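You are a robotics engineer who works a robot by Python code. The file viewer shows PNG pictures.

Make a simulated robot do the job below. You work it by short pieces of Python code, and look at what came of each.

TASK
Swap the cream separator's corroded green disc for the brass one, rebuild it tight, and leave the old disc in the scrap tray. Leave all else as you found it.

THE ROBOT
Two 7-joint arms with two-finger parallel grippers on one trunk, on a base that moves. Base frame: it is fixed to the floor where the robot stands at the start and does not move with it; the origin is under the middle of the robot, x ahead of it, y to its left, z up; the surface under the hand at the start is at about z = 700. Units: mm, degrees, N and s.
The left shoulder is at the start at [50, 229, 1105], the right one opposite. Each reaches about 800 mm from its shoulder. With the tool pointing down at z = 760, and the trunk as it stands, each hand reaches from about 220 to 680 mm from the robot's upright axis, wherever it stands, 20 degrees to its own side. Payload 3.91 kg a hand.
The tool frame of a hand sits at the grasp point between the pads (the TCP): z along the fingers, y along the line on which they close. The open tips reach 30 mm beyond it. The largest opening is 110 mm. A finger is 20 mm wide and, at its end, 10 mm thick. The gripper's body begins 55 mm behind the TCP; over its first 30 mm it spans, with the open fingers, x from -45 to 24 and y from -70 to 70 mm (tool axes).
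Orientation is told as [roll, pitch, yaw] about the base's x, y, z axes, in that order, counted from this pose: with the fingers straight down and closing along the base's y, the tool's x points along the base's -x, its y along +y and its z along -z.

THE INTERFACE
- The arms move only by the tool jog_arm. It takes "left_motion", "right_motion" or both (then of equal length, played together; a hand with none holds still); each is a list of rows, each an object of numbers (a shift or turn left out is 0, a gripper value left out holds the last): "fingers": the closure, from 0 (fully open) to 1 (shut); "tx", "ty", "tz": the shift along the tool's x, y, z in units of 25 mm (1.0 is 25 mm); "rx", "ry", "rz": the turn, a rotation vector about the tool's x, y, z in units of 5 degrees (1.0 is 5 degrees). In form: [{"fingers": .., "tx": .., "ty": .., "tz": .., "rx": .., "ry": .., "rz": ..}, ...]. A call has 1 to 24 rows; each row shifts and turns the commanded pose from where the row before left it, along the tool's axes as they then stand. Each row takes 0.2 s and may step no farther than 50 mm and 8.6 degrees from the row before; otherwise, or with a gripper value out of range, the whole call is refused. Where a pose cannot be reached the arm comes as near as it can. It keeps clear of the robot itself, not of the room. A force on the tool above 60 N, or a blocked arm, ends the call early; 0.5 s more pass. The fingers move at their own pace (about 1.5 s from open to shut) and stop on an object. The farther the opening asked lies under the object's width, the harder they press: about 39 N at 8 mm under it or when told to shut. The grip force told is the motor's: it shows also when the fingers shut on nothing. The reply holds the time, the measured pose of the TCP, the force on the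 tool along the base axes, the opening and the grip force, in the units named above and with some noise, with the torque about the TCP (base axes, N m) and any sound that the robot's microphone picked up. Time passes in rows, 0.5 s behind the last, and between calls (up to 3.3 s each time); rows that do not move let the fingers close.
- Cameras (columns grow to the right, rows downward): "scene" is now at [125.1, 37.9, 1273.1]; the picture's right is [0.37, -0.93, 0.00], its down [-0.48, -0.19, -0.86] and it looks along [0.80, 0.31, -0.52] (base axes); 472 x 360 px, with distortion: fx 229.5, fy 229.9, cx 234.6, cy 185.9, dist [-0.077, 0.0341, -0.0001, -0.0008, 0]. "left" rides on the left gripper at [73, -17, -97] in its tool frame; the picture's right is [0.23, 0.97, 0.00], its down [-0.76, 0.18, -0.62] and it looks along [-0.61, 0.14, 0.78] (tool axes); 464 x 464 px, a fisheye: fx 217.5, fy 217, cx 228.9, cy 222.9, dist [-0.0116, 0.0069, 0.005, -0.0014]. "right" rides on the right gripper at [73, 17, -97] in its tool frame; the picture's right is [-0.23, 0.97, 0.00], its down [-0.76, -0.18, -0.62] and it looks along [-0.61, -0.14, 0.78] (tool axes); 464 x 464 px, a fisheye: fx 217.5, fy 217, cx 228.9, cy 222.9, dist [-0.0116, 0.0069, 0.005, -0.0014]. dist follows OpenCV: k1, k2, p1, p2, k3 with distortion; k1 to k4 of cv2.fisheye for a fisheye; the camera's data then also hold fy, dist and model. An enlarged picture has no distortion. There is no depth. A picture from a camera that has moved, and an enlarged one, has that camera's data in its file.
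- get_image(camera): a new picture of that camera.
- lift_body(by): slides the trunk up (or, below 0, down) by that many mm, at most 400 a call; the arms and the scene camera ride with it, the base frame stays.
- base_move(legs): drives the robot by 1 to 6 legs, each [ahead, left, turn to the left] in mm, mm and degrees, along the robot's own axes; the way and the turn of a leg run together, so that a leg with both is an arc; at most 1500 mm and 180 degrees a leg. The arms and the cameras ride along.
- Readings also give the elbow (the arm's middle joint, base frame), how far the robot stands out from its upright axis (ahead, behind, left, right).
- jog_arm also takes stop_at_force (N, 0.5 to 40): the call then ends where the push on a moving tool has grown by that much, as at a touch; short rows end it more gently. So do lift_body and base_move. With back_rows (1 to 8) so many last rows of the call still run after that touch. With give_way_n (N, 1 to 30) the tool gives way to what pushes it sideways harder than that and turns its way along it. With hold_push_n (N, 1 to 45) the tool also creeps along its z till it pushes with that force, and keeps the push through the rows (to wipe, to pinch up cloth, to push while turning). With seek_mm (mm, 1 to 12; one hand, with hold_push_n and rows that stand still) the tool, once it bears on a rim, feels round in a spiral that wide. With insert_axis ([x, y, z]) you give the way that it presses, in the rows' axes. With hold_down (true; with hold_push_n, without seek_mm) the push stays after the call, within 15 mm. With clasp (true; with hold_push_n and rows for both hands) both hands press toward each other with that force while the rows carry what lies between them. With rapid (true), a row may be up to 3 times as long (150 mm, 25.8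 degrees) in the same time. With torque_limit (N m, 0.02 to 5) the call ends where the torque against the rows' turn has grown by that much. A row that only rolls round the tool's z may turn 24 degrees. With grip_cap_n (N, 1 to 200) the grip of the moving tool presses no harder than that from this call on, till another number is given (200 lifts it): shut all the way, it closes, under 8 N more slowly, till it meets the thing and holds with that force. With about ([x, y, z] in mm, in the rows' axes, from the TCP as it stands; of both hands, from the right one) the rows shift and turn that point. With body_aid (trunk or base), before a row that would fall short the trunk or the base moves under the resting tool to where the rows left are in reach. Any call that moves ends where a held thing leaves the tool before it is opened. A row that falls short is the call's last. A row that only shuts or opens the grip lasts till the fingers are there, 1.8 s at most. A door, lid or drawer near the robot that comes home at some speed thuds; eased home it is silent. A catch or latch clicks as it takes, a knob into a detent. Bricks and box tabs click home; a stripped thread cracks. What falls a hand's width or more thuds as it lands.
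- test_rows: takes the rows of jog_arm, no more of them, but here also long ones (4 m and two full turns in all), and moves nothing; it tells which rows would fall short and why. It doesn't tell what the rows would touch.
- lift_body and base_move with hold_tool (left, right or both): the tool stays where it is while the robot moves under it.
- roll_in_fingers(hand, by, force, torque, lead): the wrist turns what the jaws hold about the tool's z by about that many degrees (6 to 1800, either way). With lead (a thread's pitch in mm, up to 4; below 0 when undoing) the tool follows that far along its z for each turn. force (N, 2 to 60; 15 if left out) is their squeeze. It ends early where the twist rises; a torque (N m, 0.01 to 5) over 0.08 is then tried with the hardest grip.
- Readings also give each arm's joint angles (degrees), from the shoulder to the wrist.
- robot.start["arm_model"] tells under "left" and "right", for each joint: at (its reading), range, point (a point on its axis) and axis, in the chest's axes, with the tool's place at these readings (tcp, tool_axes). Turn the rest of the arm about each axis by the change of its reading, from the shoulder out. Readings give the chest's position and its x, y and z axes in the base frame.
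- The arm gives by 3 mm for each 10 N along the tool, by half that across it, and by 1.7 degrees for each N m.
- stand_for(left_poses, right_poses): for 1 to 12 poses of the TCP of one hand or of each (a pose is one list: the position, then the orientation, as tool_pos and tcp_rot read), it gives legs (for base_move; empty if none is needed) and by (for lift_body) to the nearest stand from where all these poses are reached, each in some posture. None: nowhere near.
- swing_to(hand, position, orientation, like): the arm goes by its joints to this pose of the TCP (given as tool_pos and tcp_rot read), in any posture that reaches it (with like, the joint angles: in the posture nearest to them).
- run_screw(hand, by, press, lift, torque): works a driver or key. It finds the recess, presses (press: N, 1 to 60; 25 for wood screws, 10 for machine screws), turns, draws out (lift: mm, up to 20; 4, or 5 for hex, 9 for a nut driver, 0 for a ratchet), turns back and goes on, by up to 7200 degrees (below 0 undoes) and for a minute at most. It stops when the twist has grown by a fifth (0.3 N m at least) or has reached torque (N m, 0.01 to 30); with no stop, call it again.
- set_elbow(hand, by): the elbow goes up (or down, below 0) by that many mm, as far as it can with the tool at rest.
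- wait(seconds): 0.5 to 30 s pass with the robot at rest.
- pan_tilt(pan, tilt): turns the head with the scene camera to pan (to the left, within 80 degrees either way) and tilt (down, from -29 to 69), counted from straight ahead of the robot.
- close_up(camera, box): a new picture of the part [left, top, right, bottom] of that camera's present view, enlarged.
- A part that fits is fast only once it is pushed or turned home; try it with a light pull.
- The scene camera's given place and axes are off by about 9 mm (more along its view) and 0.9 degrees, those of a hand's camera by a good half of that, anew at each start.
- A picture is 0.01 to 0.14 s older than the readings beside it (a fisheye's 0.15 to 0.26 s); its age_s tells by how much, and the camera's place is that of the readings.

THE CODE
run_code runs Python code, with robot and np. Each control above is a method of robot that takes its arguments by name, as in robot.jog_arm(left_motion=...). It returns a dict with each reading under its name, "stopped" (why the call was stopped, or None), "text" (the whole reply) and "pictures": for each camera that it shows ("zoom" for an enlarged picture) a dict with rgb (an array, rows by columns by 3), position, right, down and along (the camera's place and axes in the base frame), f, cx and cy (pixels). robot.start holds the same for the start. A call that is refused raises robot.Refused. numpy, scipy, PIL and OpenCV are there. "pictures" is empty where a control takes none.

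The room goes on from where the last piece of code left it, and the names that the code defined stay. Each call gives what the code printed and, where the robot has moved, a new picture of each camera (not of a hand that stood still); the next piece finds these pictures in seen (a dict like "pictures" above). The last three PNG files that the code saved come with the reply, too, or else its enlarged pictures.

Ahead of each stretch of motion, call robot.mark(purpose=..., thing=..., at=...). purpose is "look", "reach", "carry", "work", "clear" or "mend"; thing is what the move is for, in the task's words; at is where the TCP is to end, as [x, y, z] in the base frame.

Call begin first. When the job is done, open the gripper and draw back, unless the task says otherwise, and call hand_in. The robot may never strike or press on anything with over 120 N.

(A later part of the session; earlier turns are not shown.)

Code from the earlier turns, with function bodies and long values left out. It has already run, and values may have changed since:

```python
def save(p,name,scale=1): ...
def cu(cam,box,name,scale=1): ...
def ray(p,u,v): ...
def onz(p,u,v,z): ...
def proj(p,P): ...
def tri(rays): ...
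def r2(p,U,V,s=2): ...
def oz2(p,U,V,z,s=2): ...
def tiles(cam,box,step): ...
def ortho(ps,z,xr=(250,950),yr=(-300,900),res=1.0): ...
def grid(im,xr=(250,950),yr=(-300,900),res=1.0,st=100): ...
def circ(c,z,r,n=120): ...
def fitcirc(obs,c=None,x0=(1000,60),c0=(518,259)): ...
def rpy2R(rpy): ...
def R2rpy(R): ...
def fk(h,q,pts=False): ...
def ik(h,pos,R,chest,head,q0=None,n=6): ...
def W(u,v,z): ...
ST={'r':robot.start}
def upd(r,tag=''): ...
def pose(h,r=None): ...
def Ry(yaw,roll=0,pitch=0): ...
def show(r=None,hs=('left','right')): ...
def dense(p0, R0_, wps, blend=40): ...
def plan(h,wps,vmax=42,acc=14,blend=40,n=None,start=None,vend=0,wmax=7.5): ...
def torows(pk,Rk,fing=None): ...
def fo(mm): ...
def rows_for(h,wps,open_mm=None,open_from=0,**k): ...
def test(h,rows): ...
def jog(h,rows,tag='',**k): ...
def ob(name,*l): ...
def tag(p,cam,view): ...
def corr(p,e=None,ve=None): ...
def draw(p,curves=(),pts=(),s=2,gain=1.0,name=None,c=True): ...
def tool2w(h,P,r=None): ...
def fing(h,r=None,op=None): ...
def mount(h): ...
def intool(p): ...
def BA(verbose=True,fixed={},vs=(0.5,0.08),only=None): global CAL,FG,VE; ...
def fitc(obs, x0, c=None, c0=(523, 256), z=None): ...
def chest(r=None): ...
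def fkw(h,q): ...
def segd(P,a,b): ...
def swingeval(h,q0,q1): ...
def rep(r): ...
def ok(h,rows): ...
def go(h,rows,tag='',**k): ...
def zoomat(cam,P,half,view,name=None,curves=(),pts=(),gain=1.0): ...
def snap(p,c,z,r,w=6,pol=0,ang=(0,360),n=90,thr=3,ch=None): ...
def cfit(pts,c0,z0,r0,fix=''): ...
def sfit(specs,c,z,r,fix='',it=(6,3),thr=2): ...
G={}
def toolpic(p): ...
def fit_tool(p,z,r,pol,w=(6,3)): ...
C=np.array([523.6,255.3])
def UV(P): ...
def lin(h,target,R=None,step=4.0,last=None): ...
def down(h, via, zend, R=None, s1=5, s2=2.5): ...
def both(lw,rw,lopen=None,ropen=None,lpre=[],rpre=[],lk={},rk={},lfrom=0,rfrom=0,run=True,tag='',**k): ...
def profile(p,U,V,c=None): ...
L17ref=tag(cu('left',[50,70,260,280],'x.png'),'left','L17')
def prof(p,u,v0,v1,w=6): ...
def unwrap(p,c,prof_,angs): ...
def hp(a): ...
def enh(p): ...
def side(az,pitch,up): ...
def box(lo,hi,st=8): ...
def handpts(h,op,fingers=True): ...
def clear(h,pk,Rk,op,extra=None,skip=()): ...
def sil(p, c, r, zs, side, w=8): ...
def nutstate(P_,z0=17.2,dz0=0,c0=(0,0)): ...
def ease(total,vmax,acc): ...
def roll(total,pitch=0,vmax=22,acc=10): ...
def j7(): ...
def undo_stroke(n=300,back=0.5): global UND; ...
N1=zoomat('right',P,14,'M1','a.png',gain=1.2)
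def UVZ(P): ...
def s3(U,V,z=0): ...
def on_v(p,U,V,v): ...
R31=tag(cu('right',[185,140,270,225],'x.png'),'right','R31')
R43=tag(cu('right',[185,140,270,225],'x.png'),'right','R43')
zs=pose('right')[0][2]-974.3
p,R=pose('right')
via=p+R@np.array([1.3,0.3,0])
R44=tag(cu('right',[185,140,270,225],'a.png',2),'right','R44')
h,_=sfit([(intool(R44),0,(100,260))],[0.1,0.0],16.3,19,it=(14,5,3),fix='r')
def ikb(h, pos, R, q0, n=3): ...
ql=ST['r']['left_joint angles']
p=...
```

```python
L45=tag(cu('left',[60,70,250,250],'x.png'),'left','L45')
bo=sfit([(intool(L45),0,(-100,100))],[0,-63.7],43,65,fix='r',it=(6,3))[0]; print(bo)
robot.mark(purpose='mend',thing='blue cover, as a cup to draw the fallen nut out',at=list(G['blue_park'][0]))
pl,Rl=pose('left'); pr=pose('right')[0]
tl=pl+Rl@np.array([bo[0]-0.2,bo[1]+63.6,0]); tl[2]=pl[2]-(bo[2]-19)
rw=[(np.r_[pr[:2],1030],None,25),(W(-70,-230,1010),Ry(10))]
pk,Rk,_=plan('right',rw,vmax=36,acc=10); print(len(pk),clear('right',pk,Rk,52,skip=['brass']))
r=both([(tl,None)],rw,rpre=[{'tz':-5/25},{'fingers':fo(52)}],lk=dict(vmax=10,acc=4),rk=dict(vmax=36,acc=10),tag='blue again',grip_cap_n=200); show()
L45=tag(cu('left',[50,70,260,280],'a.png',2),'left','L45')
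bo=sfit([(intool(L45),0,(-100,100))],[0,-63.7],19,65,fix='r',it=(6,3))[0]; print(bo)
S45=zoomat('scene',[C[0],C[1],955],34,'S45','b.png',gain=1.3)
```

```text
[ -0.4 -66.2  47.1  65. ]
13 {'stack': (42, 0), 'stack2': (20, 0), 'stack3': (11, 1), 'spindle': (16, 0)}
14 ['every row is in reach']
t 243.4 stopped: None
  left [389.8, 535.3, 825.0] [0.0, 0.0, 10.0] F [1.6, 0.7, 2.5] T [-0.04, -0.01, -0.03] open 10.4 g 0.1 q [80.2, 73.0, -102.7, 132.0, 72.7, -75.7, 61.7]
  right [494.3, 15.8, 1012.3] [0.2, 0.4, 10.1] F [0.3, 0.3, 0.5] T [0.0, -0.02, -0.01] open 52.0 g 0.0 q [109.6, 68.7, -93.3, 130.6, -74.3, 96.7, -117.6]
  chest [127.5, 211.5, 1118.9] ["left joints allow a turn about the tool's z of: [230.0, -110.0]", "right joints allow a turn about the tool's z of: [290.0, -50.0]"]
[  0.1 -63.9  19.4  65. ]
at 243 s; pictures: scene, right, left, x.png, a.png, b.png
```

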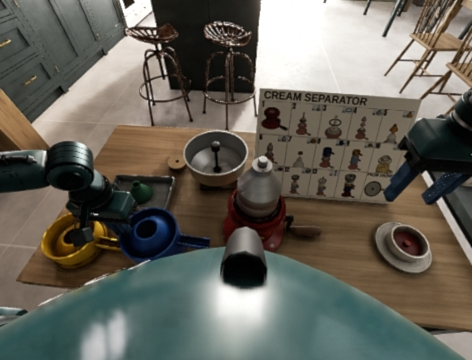

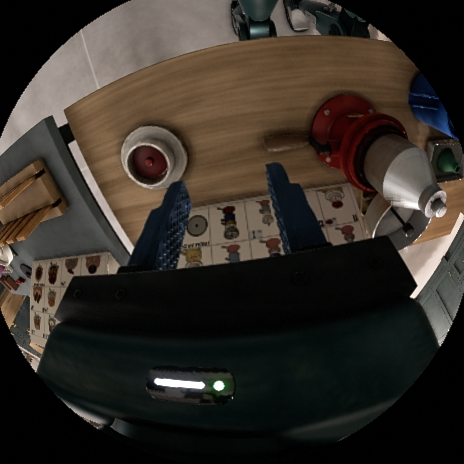

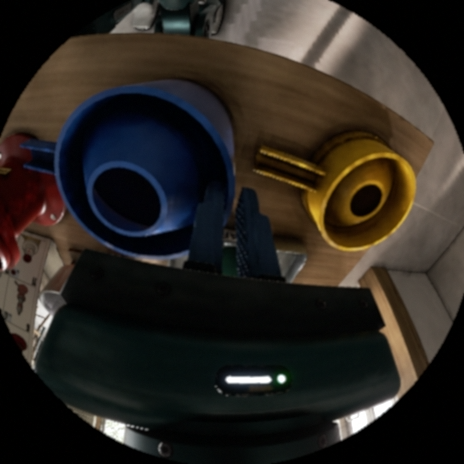

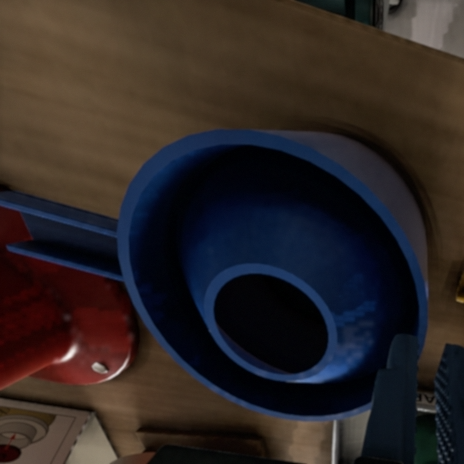

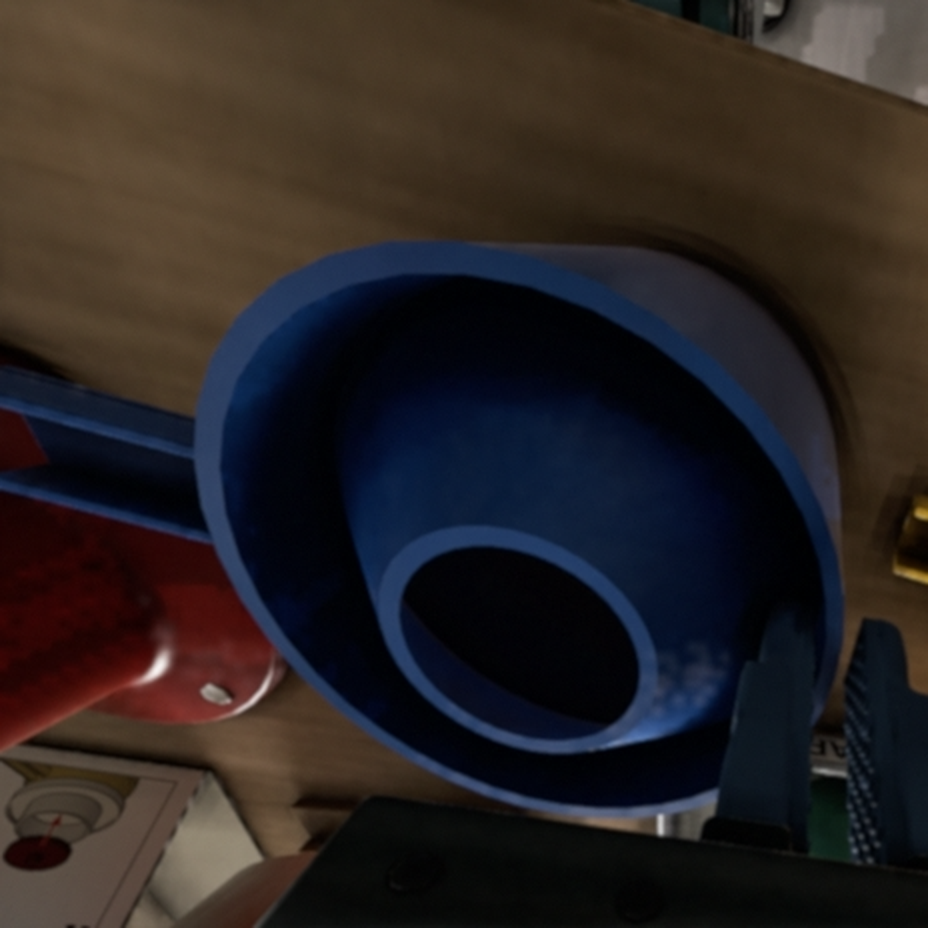

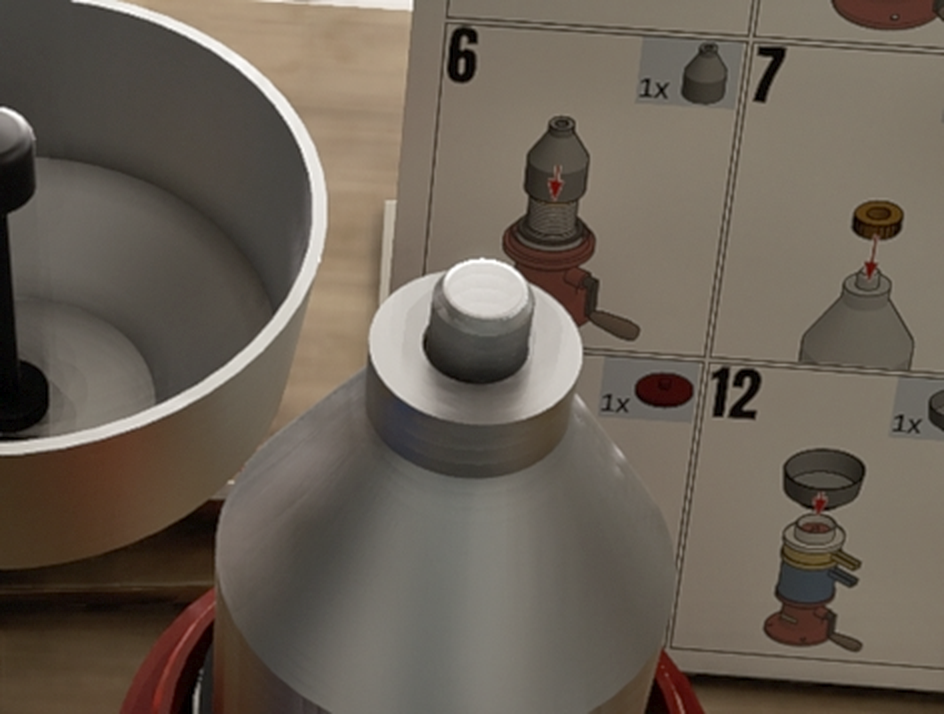

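```python
r=upd(robot.wait(seconds=1)); show(hs=['left'])
for pol,r_ in((1,61),(0,65)): print(sfit([(intool(L45),pol,(-100,100))],[0,-63.7],17,r_,fix='r',it=(8,4,3)))
draw(intool(L45),[circ([0.1,-63.9],19.4,65),circ([0.1,-63.9],19.4,61),circ([0.4,-63.4],15,65)],name='a.png',gain=2);
draw(intool(L17ref),[circ([0.1,-63.9],19.4,65),circ([0.1,-63.9],19.4,61),circ([0.4,-63.4],15,65)],name='b.png',gain=2);
print(L45['position']-pose('left')[1]@mount('left')['position'], L17ref['position']-G['blue_park'][1]@mount('left')['position'])
```

```text
t 244.4 stopped: None
  left [389.8, 535.3, 824.9] [-0.1, 0.0, 10.1] F [-0.4, 0.6, 2.0] T [0.0, 0.0, 0.05] open 10.4 g 0.1 q [80.2, 73.0, -102.7, 132.0, 72.7, -75.7, 61.7]
  chest [127.6, 211.5, 1118.8] []
(array([  1.3, -64.4,  15.2,  61. ]), 'n=90 med=0.07 in=0.99')
(array([  1.3, -64.4,  15. ,  65. ]), 'n=89 med=0.06 in=0.99')
[388.8 535.4 825.9] [387.  537.4 826.3]
at 244 s; pictures: scene, a.png, b.png
```

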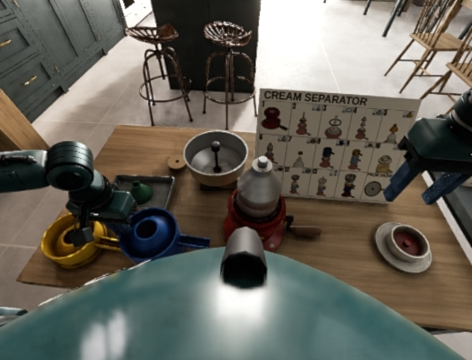

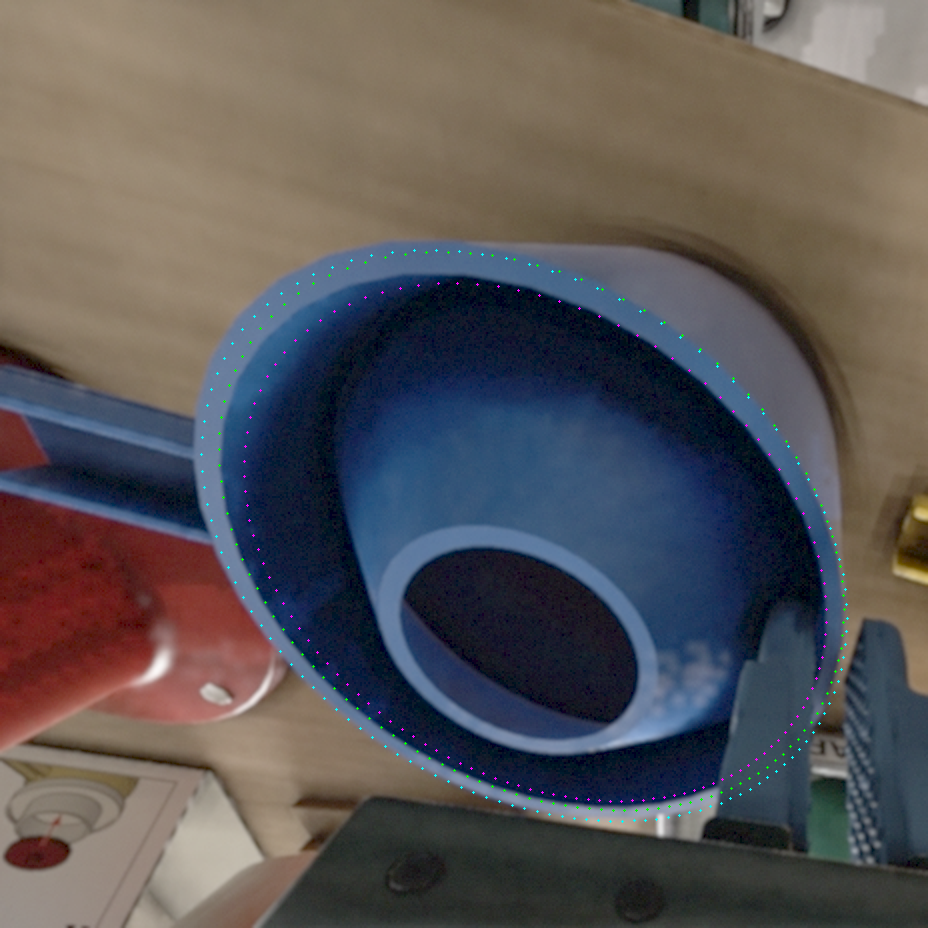

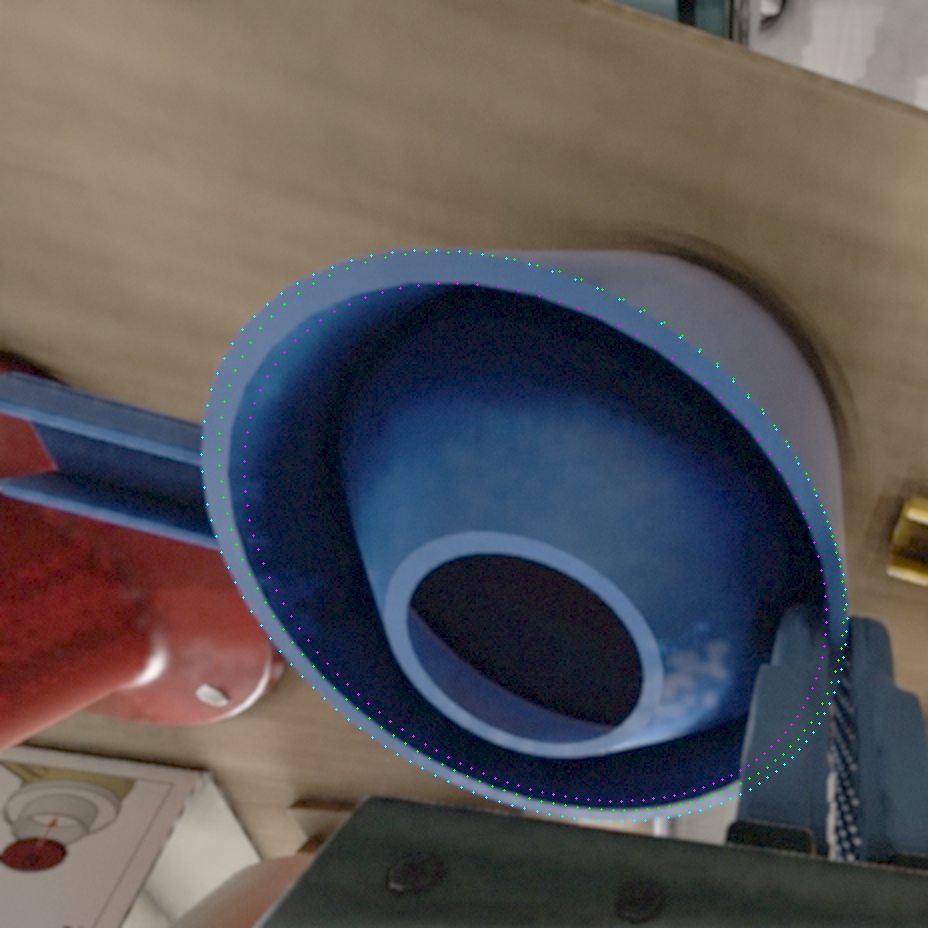

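```python
r=jog('left',[{'tx':0.8/25,'ty':-0.5/25,'fingers':1.0},{'fingers':1.0}],'blue grip2',grip_cap_n=200); show(hs=['left'])
def bluefit(name=None):
    P_=tag(cu('left',[50,70,260,280],name or 'x.png',2 if name else 1),'left','Lb')
    b=sfit([(intool(P_),1,(-100,100))],[0.4,-63.6],15.3,61,fix='r',it=(10,5,3)); print('blue in hand',b); return b[0]
bluefit()
p,R=pose('left')
r=go('left',rows_for('left',[(p+[0,0,75],None)],vmax=20,acc=5),'blue up2'); show(hs=['left']); bluefit()
STAND=list(ST['r']['robot x, y, heading']); print(STAND)
robot.mark(purpose='mend',thing='fallen bowl nut',at=[945,-1060,130])
r=upd(robot.base_move(legs=[[-330,0,0]]),'back'); show(); print(r['robot x, y, heading'],r['stands out'])
```

```text
t 245.2 stopped: None
  left [389.6, 535.2, 824.5] [0.0, 0.0, 10.0] F [-0.9, -0.8, 1.1] T [-0.02, -0.02, 0.02] open 4.0 g 38.7 q [80.1, 73.0, -102.8, 132.0, 72.6, -75.6, 61.7]
  chest [127.5, 211.5, 1118.8] ["left joints allow a turn about the tool's z of: [230.0, -110.0]"]
blue in hand (array([  0.3, -63.5,  14.9,  61. ]), 'n=83 med=0.08 in=0.99')
t 247.1 stopped: None
  left [388.4, 533.4, 899.0] [0.3, 0.0, 10.1] F [-0.3, 0.7, -1.7] T [0.12, 0.03, -0.01] open 3.9 g 38.4 q [87.9, 75.5, -94.6, 136.0, 84.8, -85.9, 60.9]
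  chest [127.7, 211.7, 1118.8] ["left joints allow a turn about the tool's z of: [230.0, -110.0]"]
blue in hand (array([  0.2, -63.5,  15.3,  61. ]), 'n=82 med=0.08 in=1.00')
[129.5, 210.8, 9.7]
t 249.4 stopped: None
  left [63.7, 479.0, 900.1] [0.3, 0.0, 10.1] F [0.0, 0.2, -2.8] T [0.13, 0.06, -0.01] open 3.9 g 39.3 q [88.0, 75.5, -94.6, 135.9, 84.8, -86.0, 60.9]
  right [168.0, -40.3, 1011.5] [0.2, 0.4, 10.0] F [-0.6, 0.3, 0.5] T [0.02, 0.02, -0.05] open 52.0 g 0.1 q [109.6, 68.6, -93.3, 130.6, -74.3, 96.7, -117.5]
  chest [-196.3, 155.7, 1118.2] []
[-197.6, 157.2, 9.8] [375.0, 295.0, 585.0, 571.0]
at 249 s; pictures: scene, right, left, x.png
```

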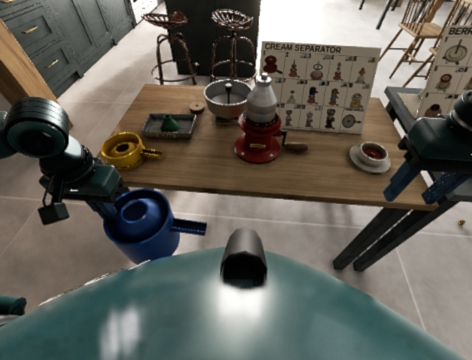

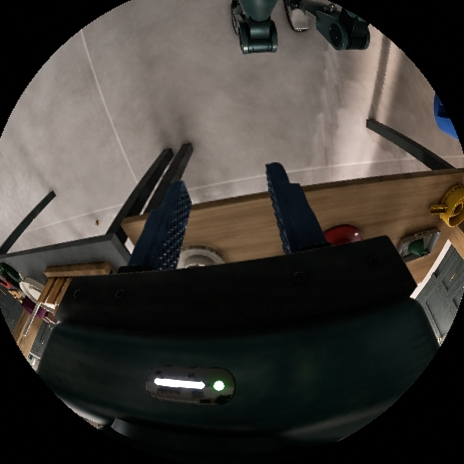

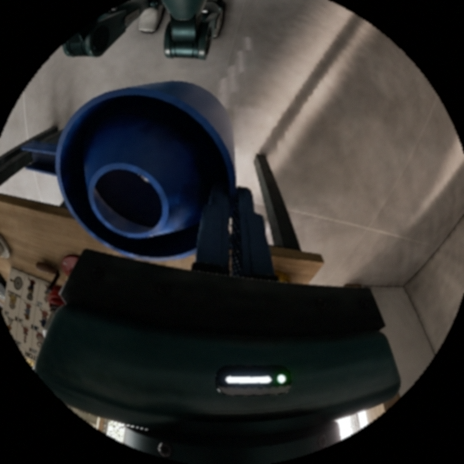

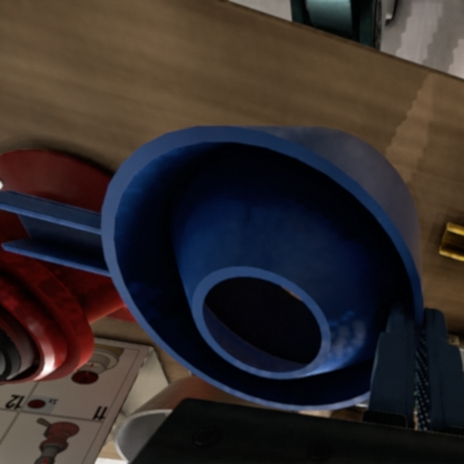

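```python
S50=tag(seen['scene'],'scene','M3'); R50=tag(seen['right'],'right','M3r')
Sn3=tag(cu('scene',[440,207,472,235],'a.png',2),'scene','M3')
Rn3=tag(cu('right',[85,209,109,233],'b.png',2),'right','M3r')
Rn4=tag(cu('right',[20,130,200,290],'c.png',2),'right','M3r')
```

```text
at 249 s; pictures: a.png, b.png, c.png
```

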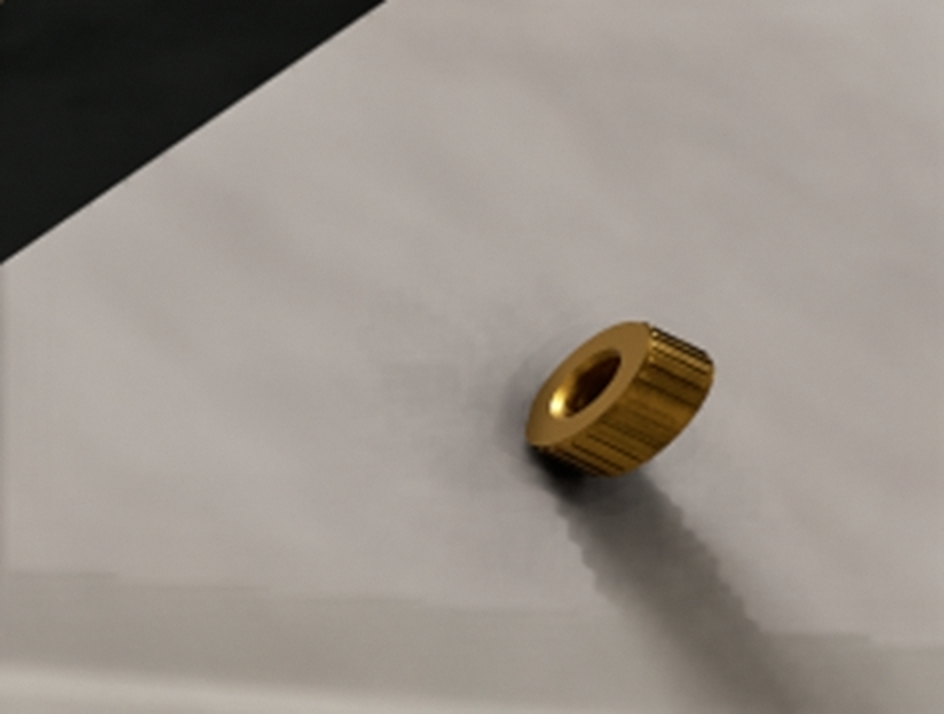

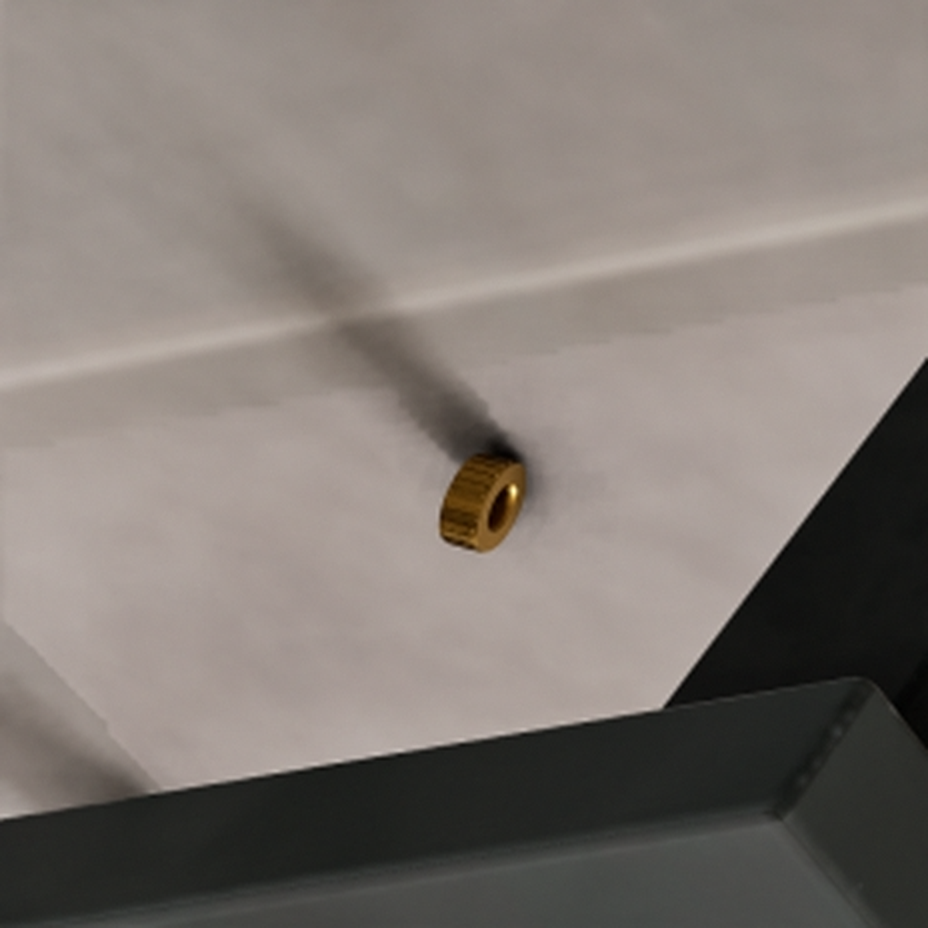

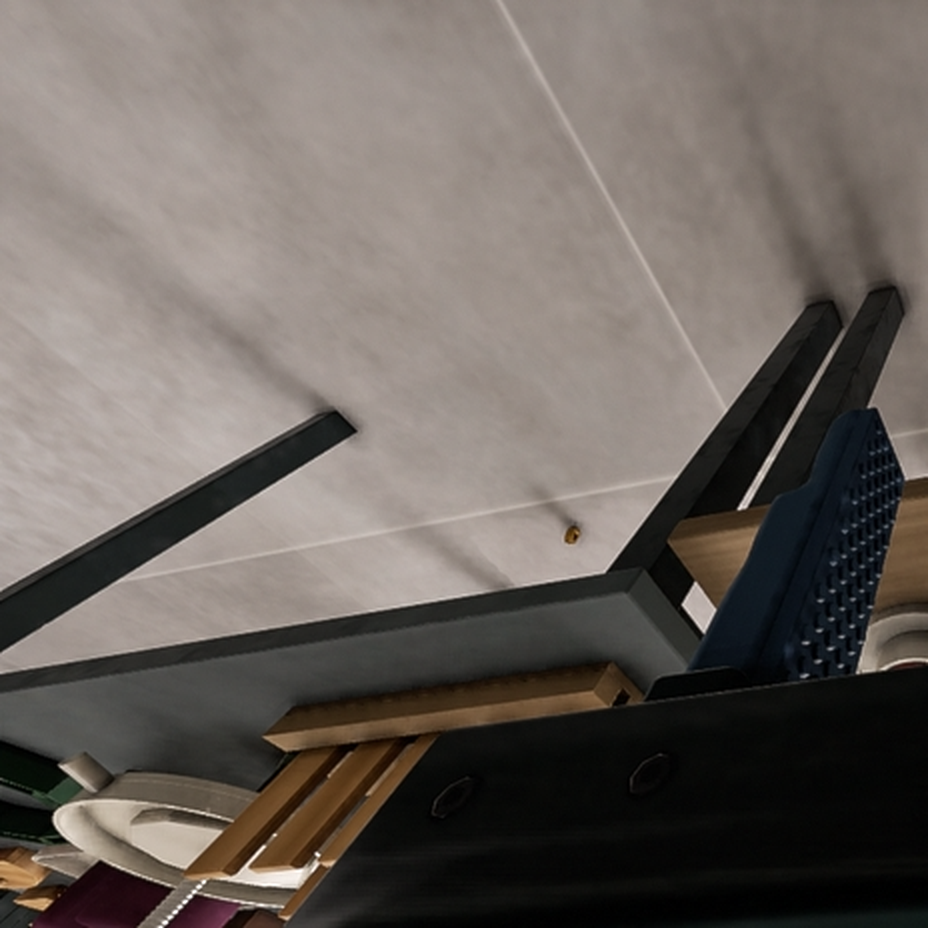

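```python
rs=[r2(corr(Sn3),621,399),r2(corr(Rn3),483,503),r2(corr(N1),328,754)]
P,e=tri(rs); print(UVZ(P),e,[UV(o+d*(19.5-o[2])/d[2]) for o,d in rs])
for n,(U,V) in dict(legfar=(330,410),legfar2=(357,431),legnear=(832,301),legours=(893,286)).items(): print(n,UVZ(oz2(corr(Rn4),U,V,0)))
for z in(750,760,770): print(z,'corner top',UVZ(oz2(corr(Rn4),628,591,z)),'edge',UVZ(oz2(corr(Rn4),0,692,z)),'under',UVZ(oz2(corr(Rn4),642,568,z-30)),UVZ(oz2(corr(Rn4),0,675,z-30)))
Sn5=tag(cu('scene',[360,70,472,200],'a.png',2),'scene','M3')
print(ST['r']['left_elbow'],ST['r']['right_elbow'],chest())
```

```text
[  183.8 -1365.3    22.7] [3.1, 3.1, 1.9] [array([  188. , -1366.4]), array([  182.2, -1368.5]), array([  185.5, -1371.8])]
legfar [ -184.3 -1654.      0. ]
legfar2 [ -134.1 -1641.6     0. ]
legnear [-173.7 -609.8    0. ]
legours [-175.3 -498.     0. ]
750 corner top [-195.2 -584.9  750. ] edge [ -200.  -1233.3   750. ] under [-193.4 -589.4  720. ] [ -198.  -1286.7   720. ]
760 corner top [-202.8 -574.5  760. ] edge [ -207.5 -1204.7   760. ] under [-200.5 -579.7  730. ] [ -204.9 -1259.    730. ]
770 corner top [-210.4 -564.   770. ] edge [ -215.  -1176.1   770. ] under [-207.6 -569.9  740. ] [ -211.9 -1231.2   740. ]
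[-140.2, 696.8, 1113.6] [62.5, -319.3, 1163.7] [-196.3  155.7 1118.2]
at 249 s; pictures: a.png
```

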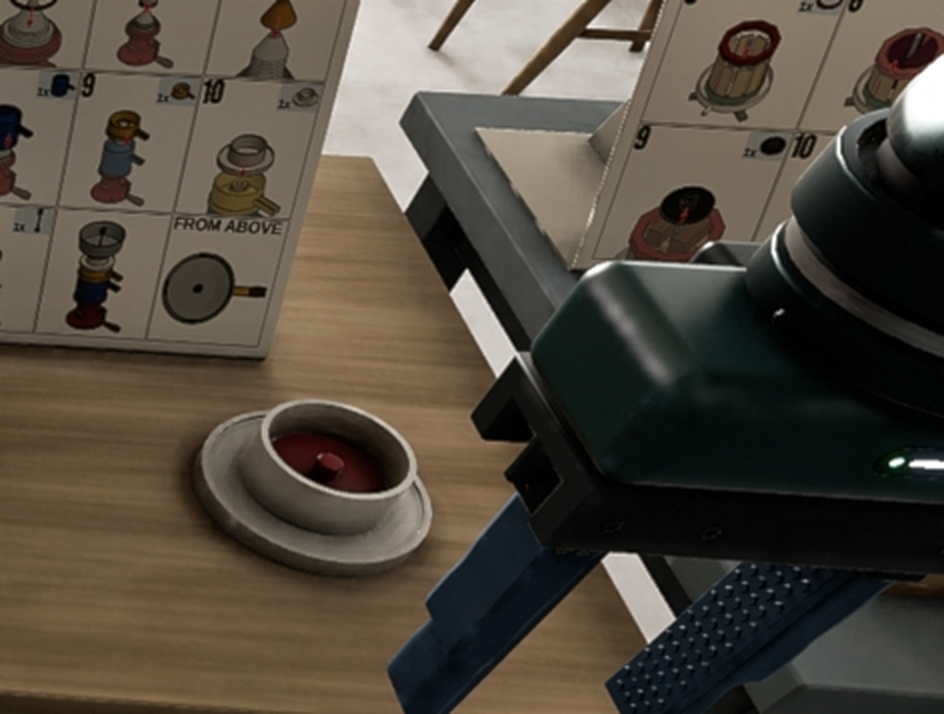

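```python
NUTUV=np.array([185.,-1369.])
def head(): return ST['r']['robot x, y, heading'][2]
def BW(x,y,z,rel=True):
    c=chest(); a=np.radians(head()); return np.array([c[0]+x*np.cos(a)-y*np.sin(a),c[1]+x*np.sin(a)+y*np.cos(a),z+(c[2] if rel else 0)])
def WB(P):
    c=chest(); a=np.radians(head()); d=np.array(P,float)-c; return np.array([d[0]*np.cos(a)+d[1]*np.sin(a),-d[0]*np.sin(a)+d[1]*np.cos(a),P[2]])
print(WB(pose('left')[0]),WB(pose('right')[0]))
H=head()
lw=[(BW(240,420,-330),Ry(H+45),80),(BW(170,420,-570),Ry(H+120))]
rw=[(BW(260,-400,-300),Ry(H),80),(BW(140,-410,-560),Ry(H))]
r=both(lw,rw,lk=dict(vmax=32,acc=8),rk=dict(vmax=36,acc=10),run=False)
```

```text
[311.2 274.3 900.1] [ 325.6 -255.1 1011.5]
21 ['every row is in reach']
at 249 s; pictures: scene
```

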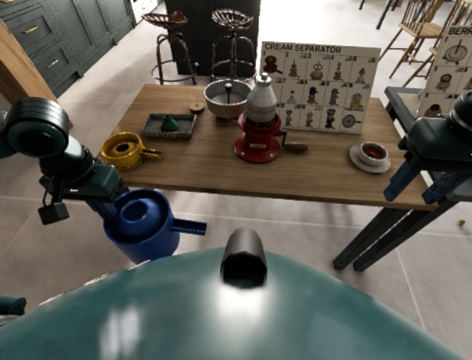

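```python
import inspect
from PIL import Image
ps={}
for c in ['scene','left','right']:
    r=robot.get_image(camera=c); ps[c]=r['pictures'][c]
    Image.fromarray(ps[c]['rgb']).resize((ps[c]['rgb'].shape[1]*2,ps[c]['rgb'].shape[0]*2),Image.LANCZOS).save(f'now_{c}.png')
print(r['text'])
print(ST['r']['text'])
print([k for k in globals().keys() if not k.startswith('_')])
```

```text
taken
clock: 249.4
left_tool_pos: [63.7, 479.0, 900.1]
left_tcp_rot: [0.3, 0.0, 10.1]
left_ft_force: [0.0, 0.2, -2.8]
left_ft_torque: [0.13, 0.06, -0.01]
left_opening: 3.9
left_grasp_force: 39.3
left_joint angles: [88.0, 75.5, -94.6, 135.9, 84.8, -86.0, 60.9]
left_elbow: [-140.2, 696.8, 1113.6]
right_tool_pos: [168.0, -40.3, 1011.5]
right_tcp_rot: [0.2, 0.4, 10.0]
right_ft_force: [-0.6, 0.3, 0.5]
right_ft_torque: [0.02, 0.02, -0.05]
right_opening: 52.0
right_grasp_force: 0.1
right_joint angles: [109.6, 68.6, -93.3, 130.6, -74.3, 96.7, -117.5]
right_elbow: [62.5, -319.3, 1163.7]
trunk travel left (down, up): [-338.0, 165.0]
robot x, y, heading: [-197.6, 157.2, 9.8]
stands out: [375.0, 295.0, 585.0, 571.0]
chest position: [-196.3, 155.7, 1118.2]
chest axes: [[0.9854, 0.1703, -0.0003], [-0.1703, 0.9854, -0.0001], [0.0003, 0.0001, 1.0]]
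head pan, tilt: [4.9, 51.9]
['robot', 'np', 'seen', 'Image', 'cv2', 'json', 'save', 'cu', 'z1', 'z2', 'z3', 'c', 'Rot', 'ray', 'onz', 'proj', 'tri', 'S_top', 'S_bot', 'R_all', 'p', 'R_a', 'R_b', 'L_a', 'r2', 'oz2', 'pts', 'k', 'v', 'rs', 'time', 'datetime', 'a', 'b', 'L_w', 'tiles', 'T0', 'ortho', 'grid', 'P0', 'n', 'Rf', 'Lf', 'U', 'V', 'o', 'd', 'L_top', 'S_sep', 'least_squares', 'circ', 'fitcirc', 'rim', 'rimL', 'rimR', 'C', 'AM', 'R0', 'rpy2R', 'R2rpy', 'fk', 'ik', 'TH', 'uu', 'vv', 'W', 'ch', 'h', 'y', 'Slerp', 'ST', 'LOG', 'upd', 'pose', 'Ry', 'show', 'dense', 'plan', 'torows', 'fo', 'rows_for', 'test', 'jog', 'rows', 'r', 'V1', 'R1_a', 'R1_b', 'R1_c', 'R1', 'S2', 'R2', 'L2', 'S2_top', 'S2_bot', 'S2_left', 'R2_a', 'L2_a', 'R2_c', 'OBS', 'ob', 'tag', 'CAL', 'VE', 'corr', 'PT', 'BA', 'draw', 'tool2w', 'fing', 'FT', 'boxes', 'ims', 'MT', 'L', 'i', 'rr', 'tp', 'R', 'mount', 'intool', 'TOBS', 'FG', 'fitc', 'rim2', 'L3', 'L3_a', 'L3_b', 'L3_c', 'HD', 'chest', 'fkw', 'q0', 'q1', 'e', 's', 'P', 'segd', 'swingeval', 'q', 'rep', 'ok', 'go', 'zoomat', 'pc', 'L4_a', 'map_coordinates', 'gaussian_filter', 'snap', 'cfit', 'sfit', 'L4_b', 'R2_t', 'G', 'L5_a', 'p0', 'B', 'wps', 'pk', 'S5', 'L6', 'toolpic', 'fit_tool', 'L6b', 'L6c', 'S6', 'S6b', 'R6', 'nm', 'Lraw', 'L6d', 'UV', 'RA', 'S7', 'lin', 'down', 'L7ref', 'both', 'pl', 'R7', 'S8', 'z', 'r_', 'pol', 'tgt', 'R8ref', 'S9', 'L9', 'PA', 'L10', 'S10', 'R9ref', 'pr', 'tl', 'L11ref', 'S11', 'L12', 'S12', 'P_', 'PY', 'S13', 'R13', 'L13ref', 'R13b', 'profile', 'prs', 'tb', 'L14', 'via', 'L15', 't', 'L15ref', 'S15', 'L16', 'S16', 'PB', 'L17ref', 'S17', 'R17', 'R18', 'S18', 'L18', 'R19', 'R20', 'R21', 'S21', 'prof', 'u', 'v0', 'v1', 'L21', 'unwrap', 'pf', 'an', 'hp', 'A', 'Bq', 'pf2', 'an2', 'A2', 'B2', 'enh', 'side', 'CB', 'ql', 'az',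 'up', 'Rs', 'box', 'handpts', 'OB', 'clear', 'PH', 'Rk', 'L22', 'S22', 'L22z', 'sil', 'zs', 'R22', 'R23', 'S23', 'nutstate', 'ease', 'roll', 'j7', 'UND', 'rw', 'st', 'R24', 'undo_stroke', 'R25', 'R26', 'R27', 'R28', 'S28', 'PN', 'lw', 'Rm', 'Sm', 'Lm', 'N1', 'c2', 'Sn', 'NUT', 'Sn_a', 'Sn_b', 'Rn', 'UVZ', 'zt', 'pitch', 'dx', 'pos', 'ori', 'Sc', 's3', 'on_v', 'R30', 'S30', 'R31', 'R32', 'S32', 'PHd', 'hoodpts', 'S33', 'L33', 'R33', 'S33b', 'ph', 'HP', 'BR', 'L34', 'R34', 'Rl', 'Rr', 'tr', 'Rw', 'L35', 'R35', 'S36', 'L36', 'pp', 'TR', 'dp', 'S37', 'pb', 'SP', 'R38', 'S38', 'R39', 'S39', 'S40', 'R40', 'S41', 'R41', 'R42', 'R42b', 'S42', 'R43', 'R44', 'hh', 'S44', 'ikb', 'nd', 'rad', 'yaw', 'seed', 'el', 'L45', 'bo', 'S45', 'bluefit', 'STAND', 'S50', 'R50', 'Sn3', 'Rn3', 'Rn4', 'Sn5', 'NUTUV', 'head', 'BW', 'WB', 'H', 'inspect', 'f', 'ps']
at 249 s; pictures: now_scene.png, now_left.png, now_right.png
```

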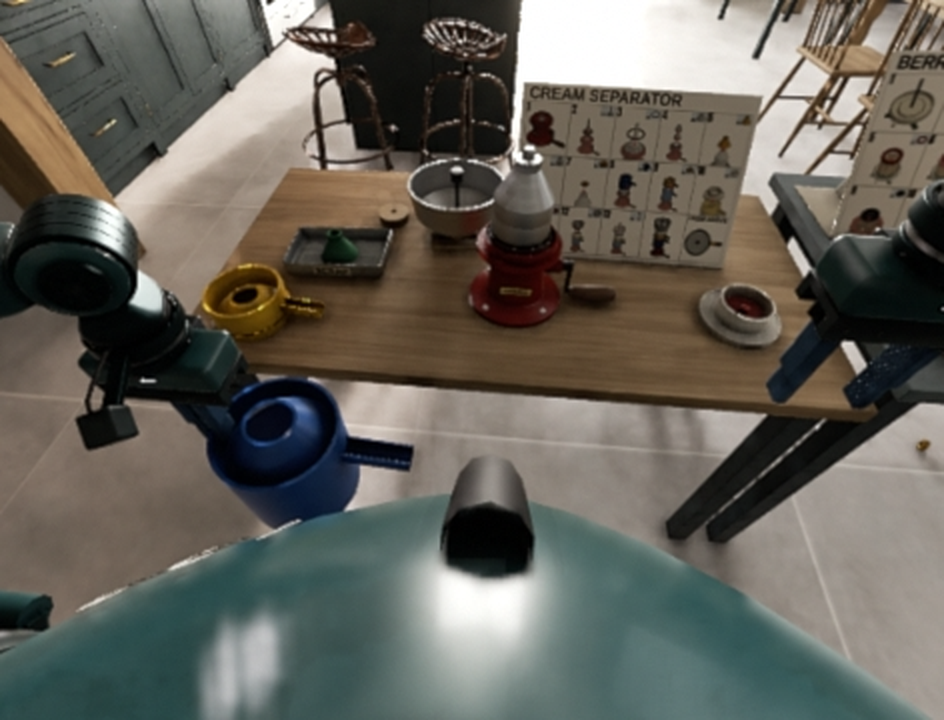

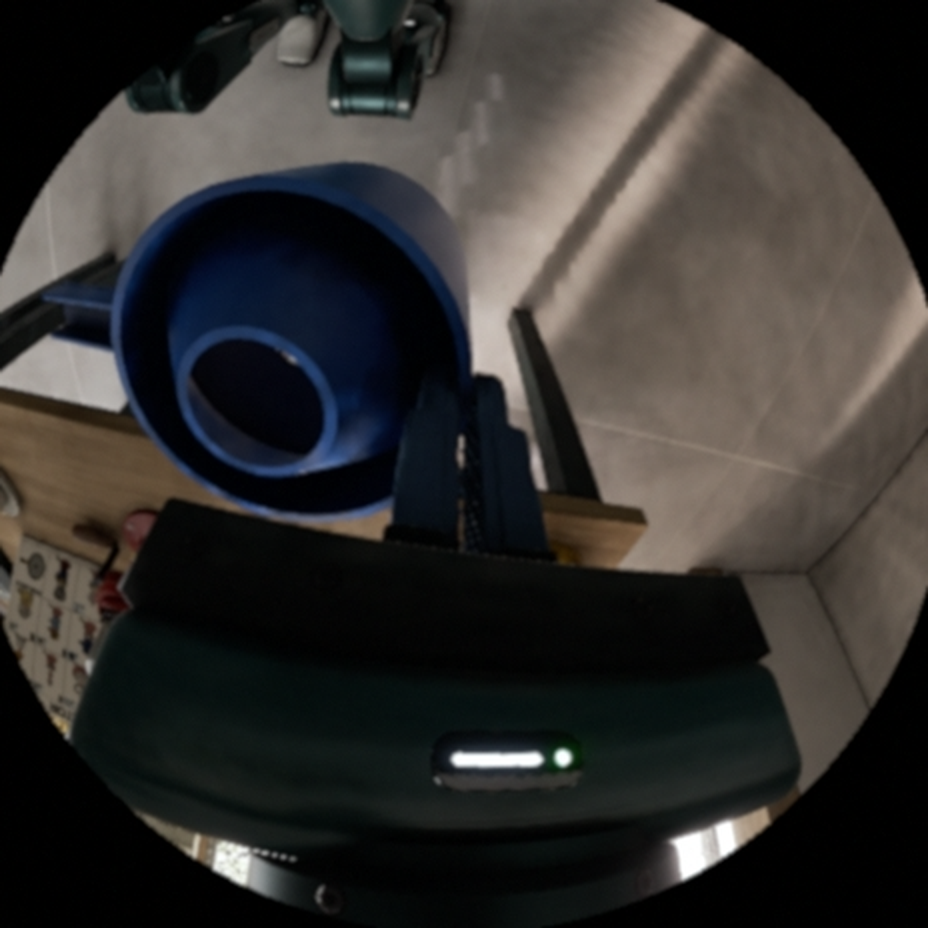

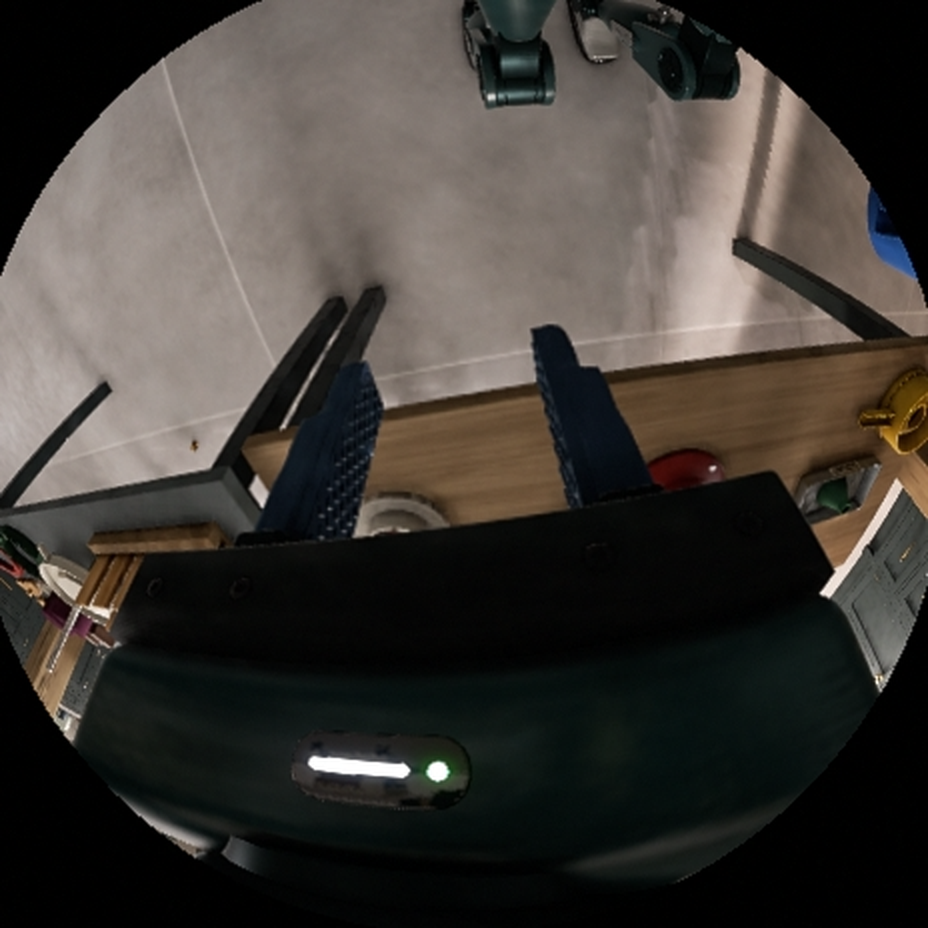

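```python
robot.mark(purpose='mend',thing='fallen bowl nut',at=[float(x) for x in lw[-1][0]])
r=both(lw,rw,lk=dict(vmax=32,acc=8),rk=dict(vmax=36,acc=10),tag='arms to travel'); show(r); print(r['stands out'])
```

```text
21 ['every row is in reach']
t 254.7 stopped: None
  left [-101.7, 596.3, 547.7] [0.2, 0.0, 129.6] F [-0.4, 0.5, -2.7] T [-0.08, 0.1, 0.01] open 4.0 g 39.5 q [15.3, 72.0, -87.2, 95.0, 39.9, -29.0, 172.7]
  right [13.2, -224.1, 558.1] [-0.2, -0.1, 10.1] F [-0.1, 0.8, 0.3] T [0.05, 0.04, -0.02] open 52.0 g 0.0 q [37.1, 72.9, -118.0, 100.5, -156.9, 26.4, -103.2]
  chest [-197.1, 154.9, 1116.3] ["left joints allow a turn about the tool's z of: [360.0, 0.0]", "right joints allow a turn about the tool's z of: [360.0, -80.0]"]
[295.0, 295.0, 576.0, 584.0]
at 255 s; pictures: scene, right, left
```

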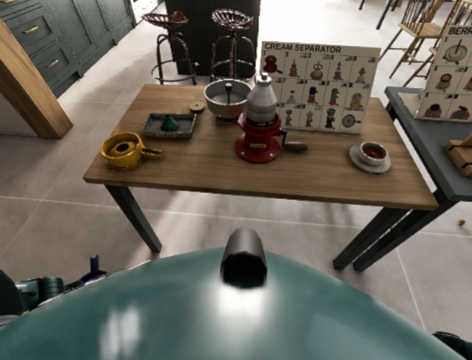

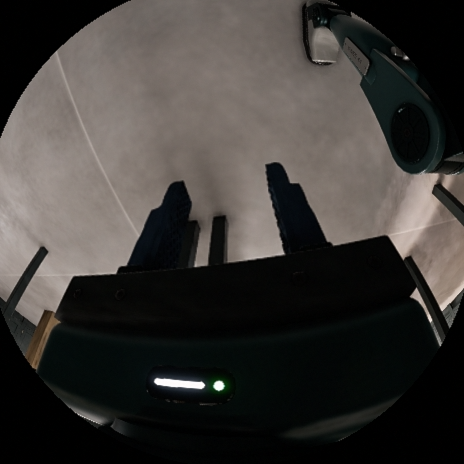

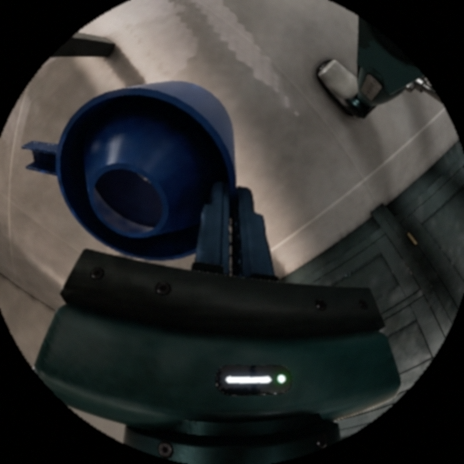

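```python
robot.mark(purpose='mend',thing='fallen bowl nut',at=[945,-1060,133])
r=upd(robot.pan_tilt(pan=-68,tilt=40),'look aisle'); print(rep(r))
Sa=tag(robot.get_image(camera='scene')['pictures']['scene'],'scene',None)
cur=[np.array([W(u,v,0) for v in np.linspace(-2600,0,60)]) for u in (-1270,-1015,-720,-425,-205)]+[np.array([W(u,v,0) for u in np.linspace(-1270,400,40)]) for v in (-1000,-1500,-2000,-2500)]
draw(Sa,cur,[W(185,-1369,19.5)],name='aisle.png')
```

```text
[]
at 257 s; pictures: scene, aisle.png
```

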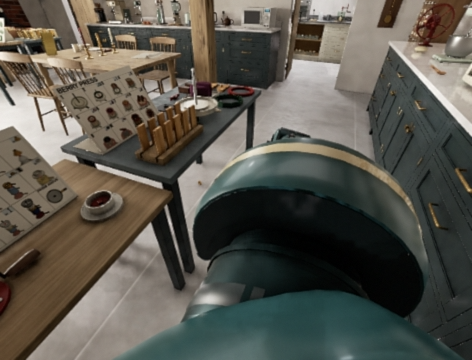

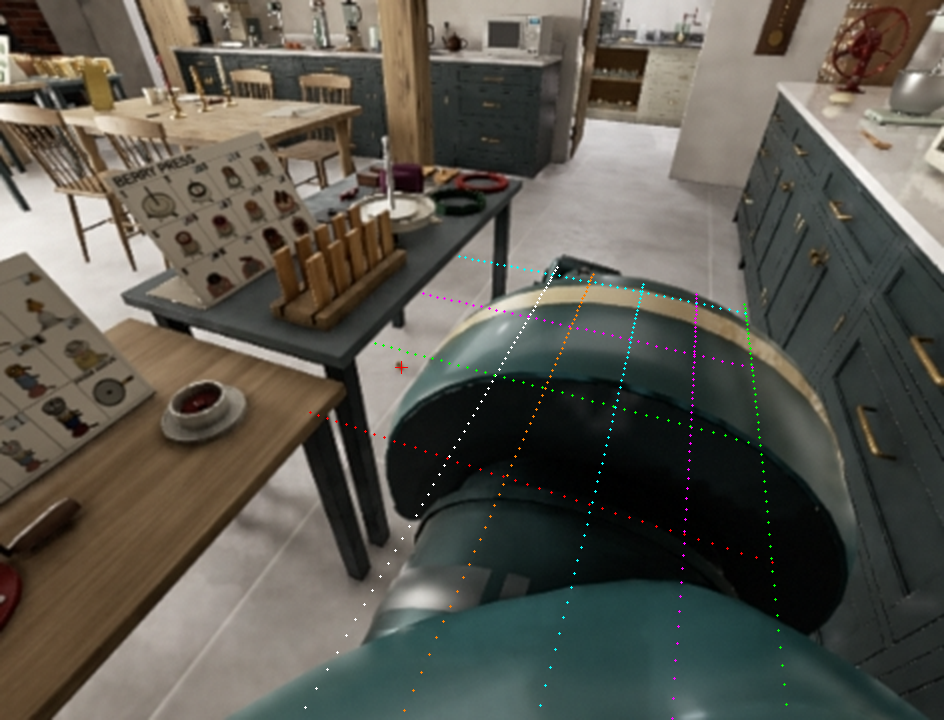

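```python
print(UV(ST['r']['robot x, y, heading'][:2]))
robot.mark(purpose='mend',thing='fallen bowl nut',at=[float(x) for x in W(-360,-1170,548)])
r=upd(robot.base_move(legs=[[5,-1190,0],[76,-283,-30]]),'drive to nut'); show(r); print(r['stands out'],r['robot x, y, heading'],UV(r['robot x, y, heading'][:2]))
if not r['stopped']:
    r=upd(robot.pan_tilt(pan=30,tilt=50),'look nut')
```

```text
[-729.3   29. ]
t 270.1 stopped: None
  left [366.0, -978.8, 548.0] [0.2, 0.2, 99.6] F [0.6, 0.8, -2.1] T [-0.05, 0.11, -0.01] open 3.9 g 38.6 q [15.3, 72.0, -87.2, 95.0, 39.9, -29.0, 172.7]
  right [53.8, -1745.3, 558.1] [-0.2, -0.1, -19.9] F [0.0, -0.4, -0.2] T [-0.01, -0.02, 0.02] open 52.0 g 0.1 q [37.1, 72.9, -118.0, 100.5, -156.9, 26.3, -103.2]
  chest [62.8, -1311.0, 1116.8] []
[295.0, 295.0, 576.0, 584.0] [60.5, -1311.7, -20.2] [ -728.2 -1462.8]
at 272 s; pictures: scene, right, left
```

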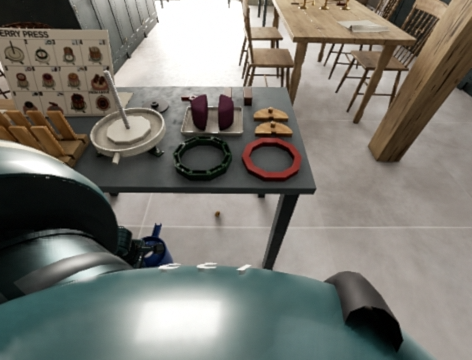

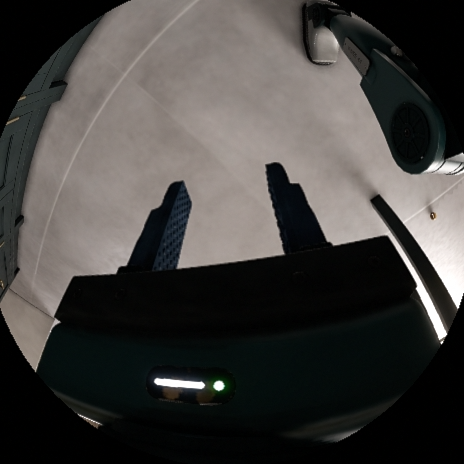

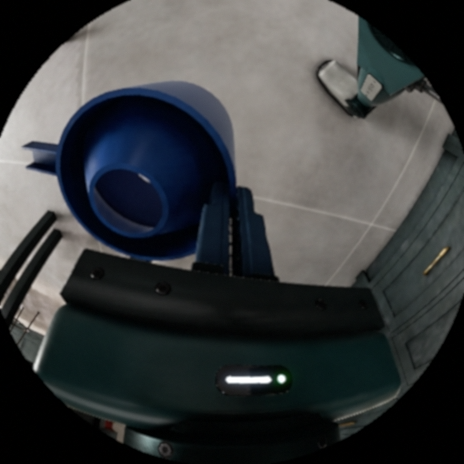

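```python
Sb=tag(cu('scene',[170,120,350,280],'Sb.png'),'scene',None)
Sb2=tag(cu('scene',[198,198,238,228],'Sb2.png'),'scene',None)
Rb=tag(cu('right',[344,150,464,270],'Rb.png'),'right',None)
print(Sb['rgb'].shape,Sb2['rgb'].shape,Rb['rgb'].shape)
draw(Sb,[np.array([W(-207,v,760) for v in np.linspace(-1717,-900,60)]),np.array([W(-207,v,730) for v in np.linspace(-1717,-900,60)]),np.array([W(u,-1717,760) for u in np.linspace(-207,414,40)])],[W(185,-1369,19.5),W(-184,-1654,0),W(-165,-1640,300)],name='Sb.png')
draw(Sb2,[],[W(185,-1369,19.5)],name='Sb2.png')
draw(Rb,[],[W(185,-1369,19.5),W(-184,-1654,0),W(-165,-1640,300)],name='Rb.png')
```

```text
(357, 472, 3) (357, 472, 3) (464, 464, 3)
at 272 s; pictures: Sb.png, Sb2.png, Rb.png
```

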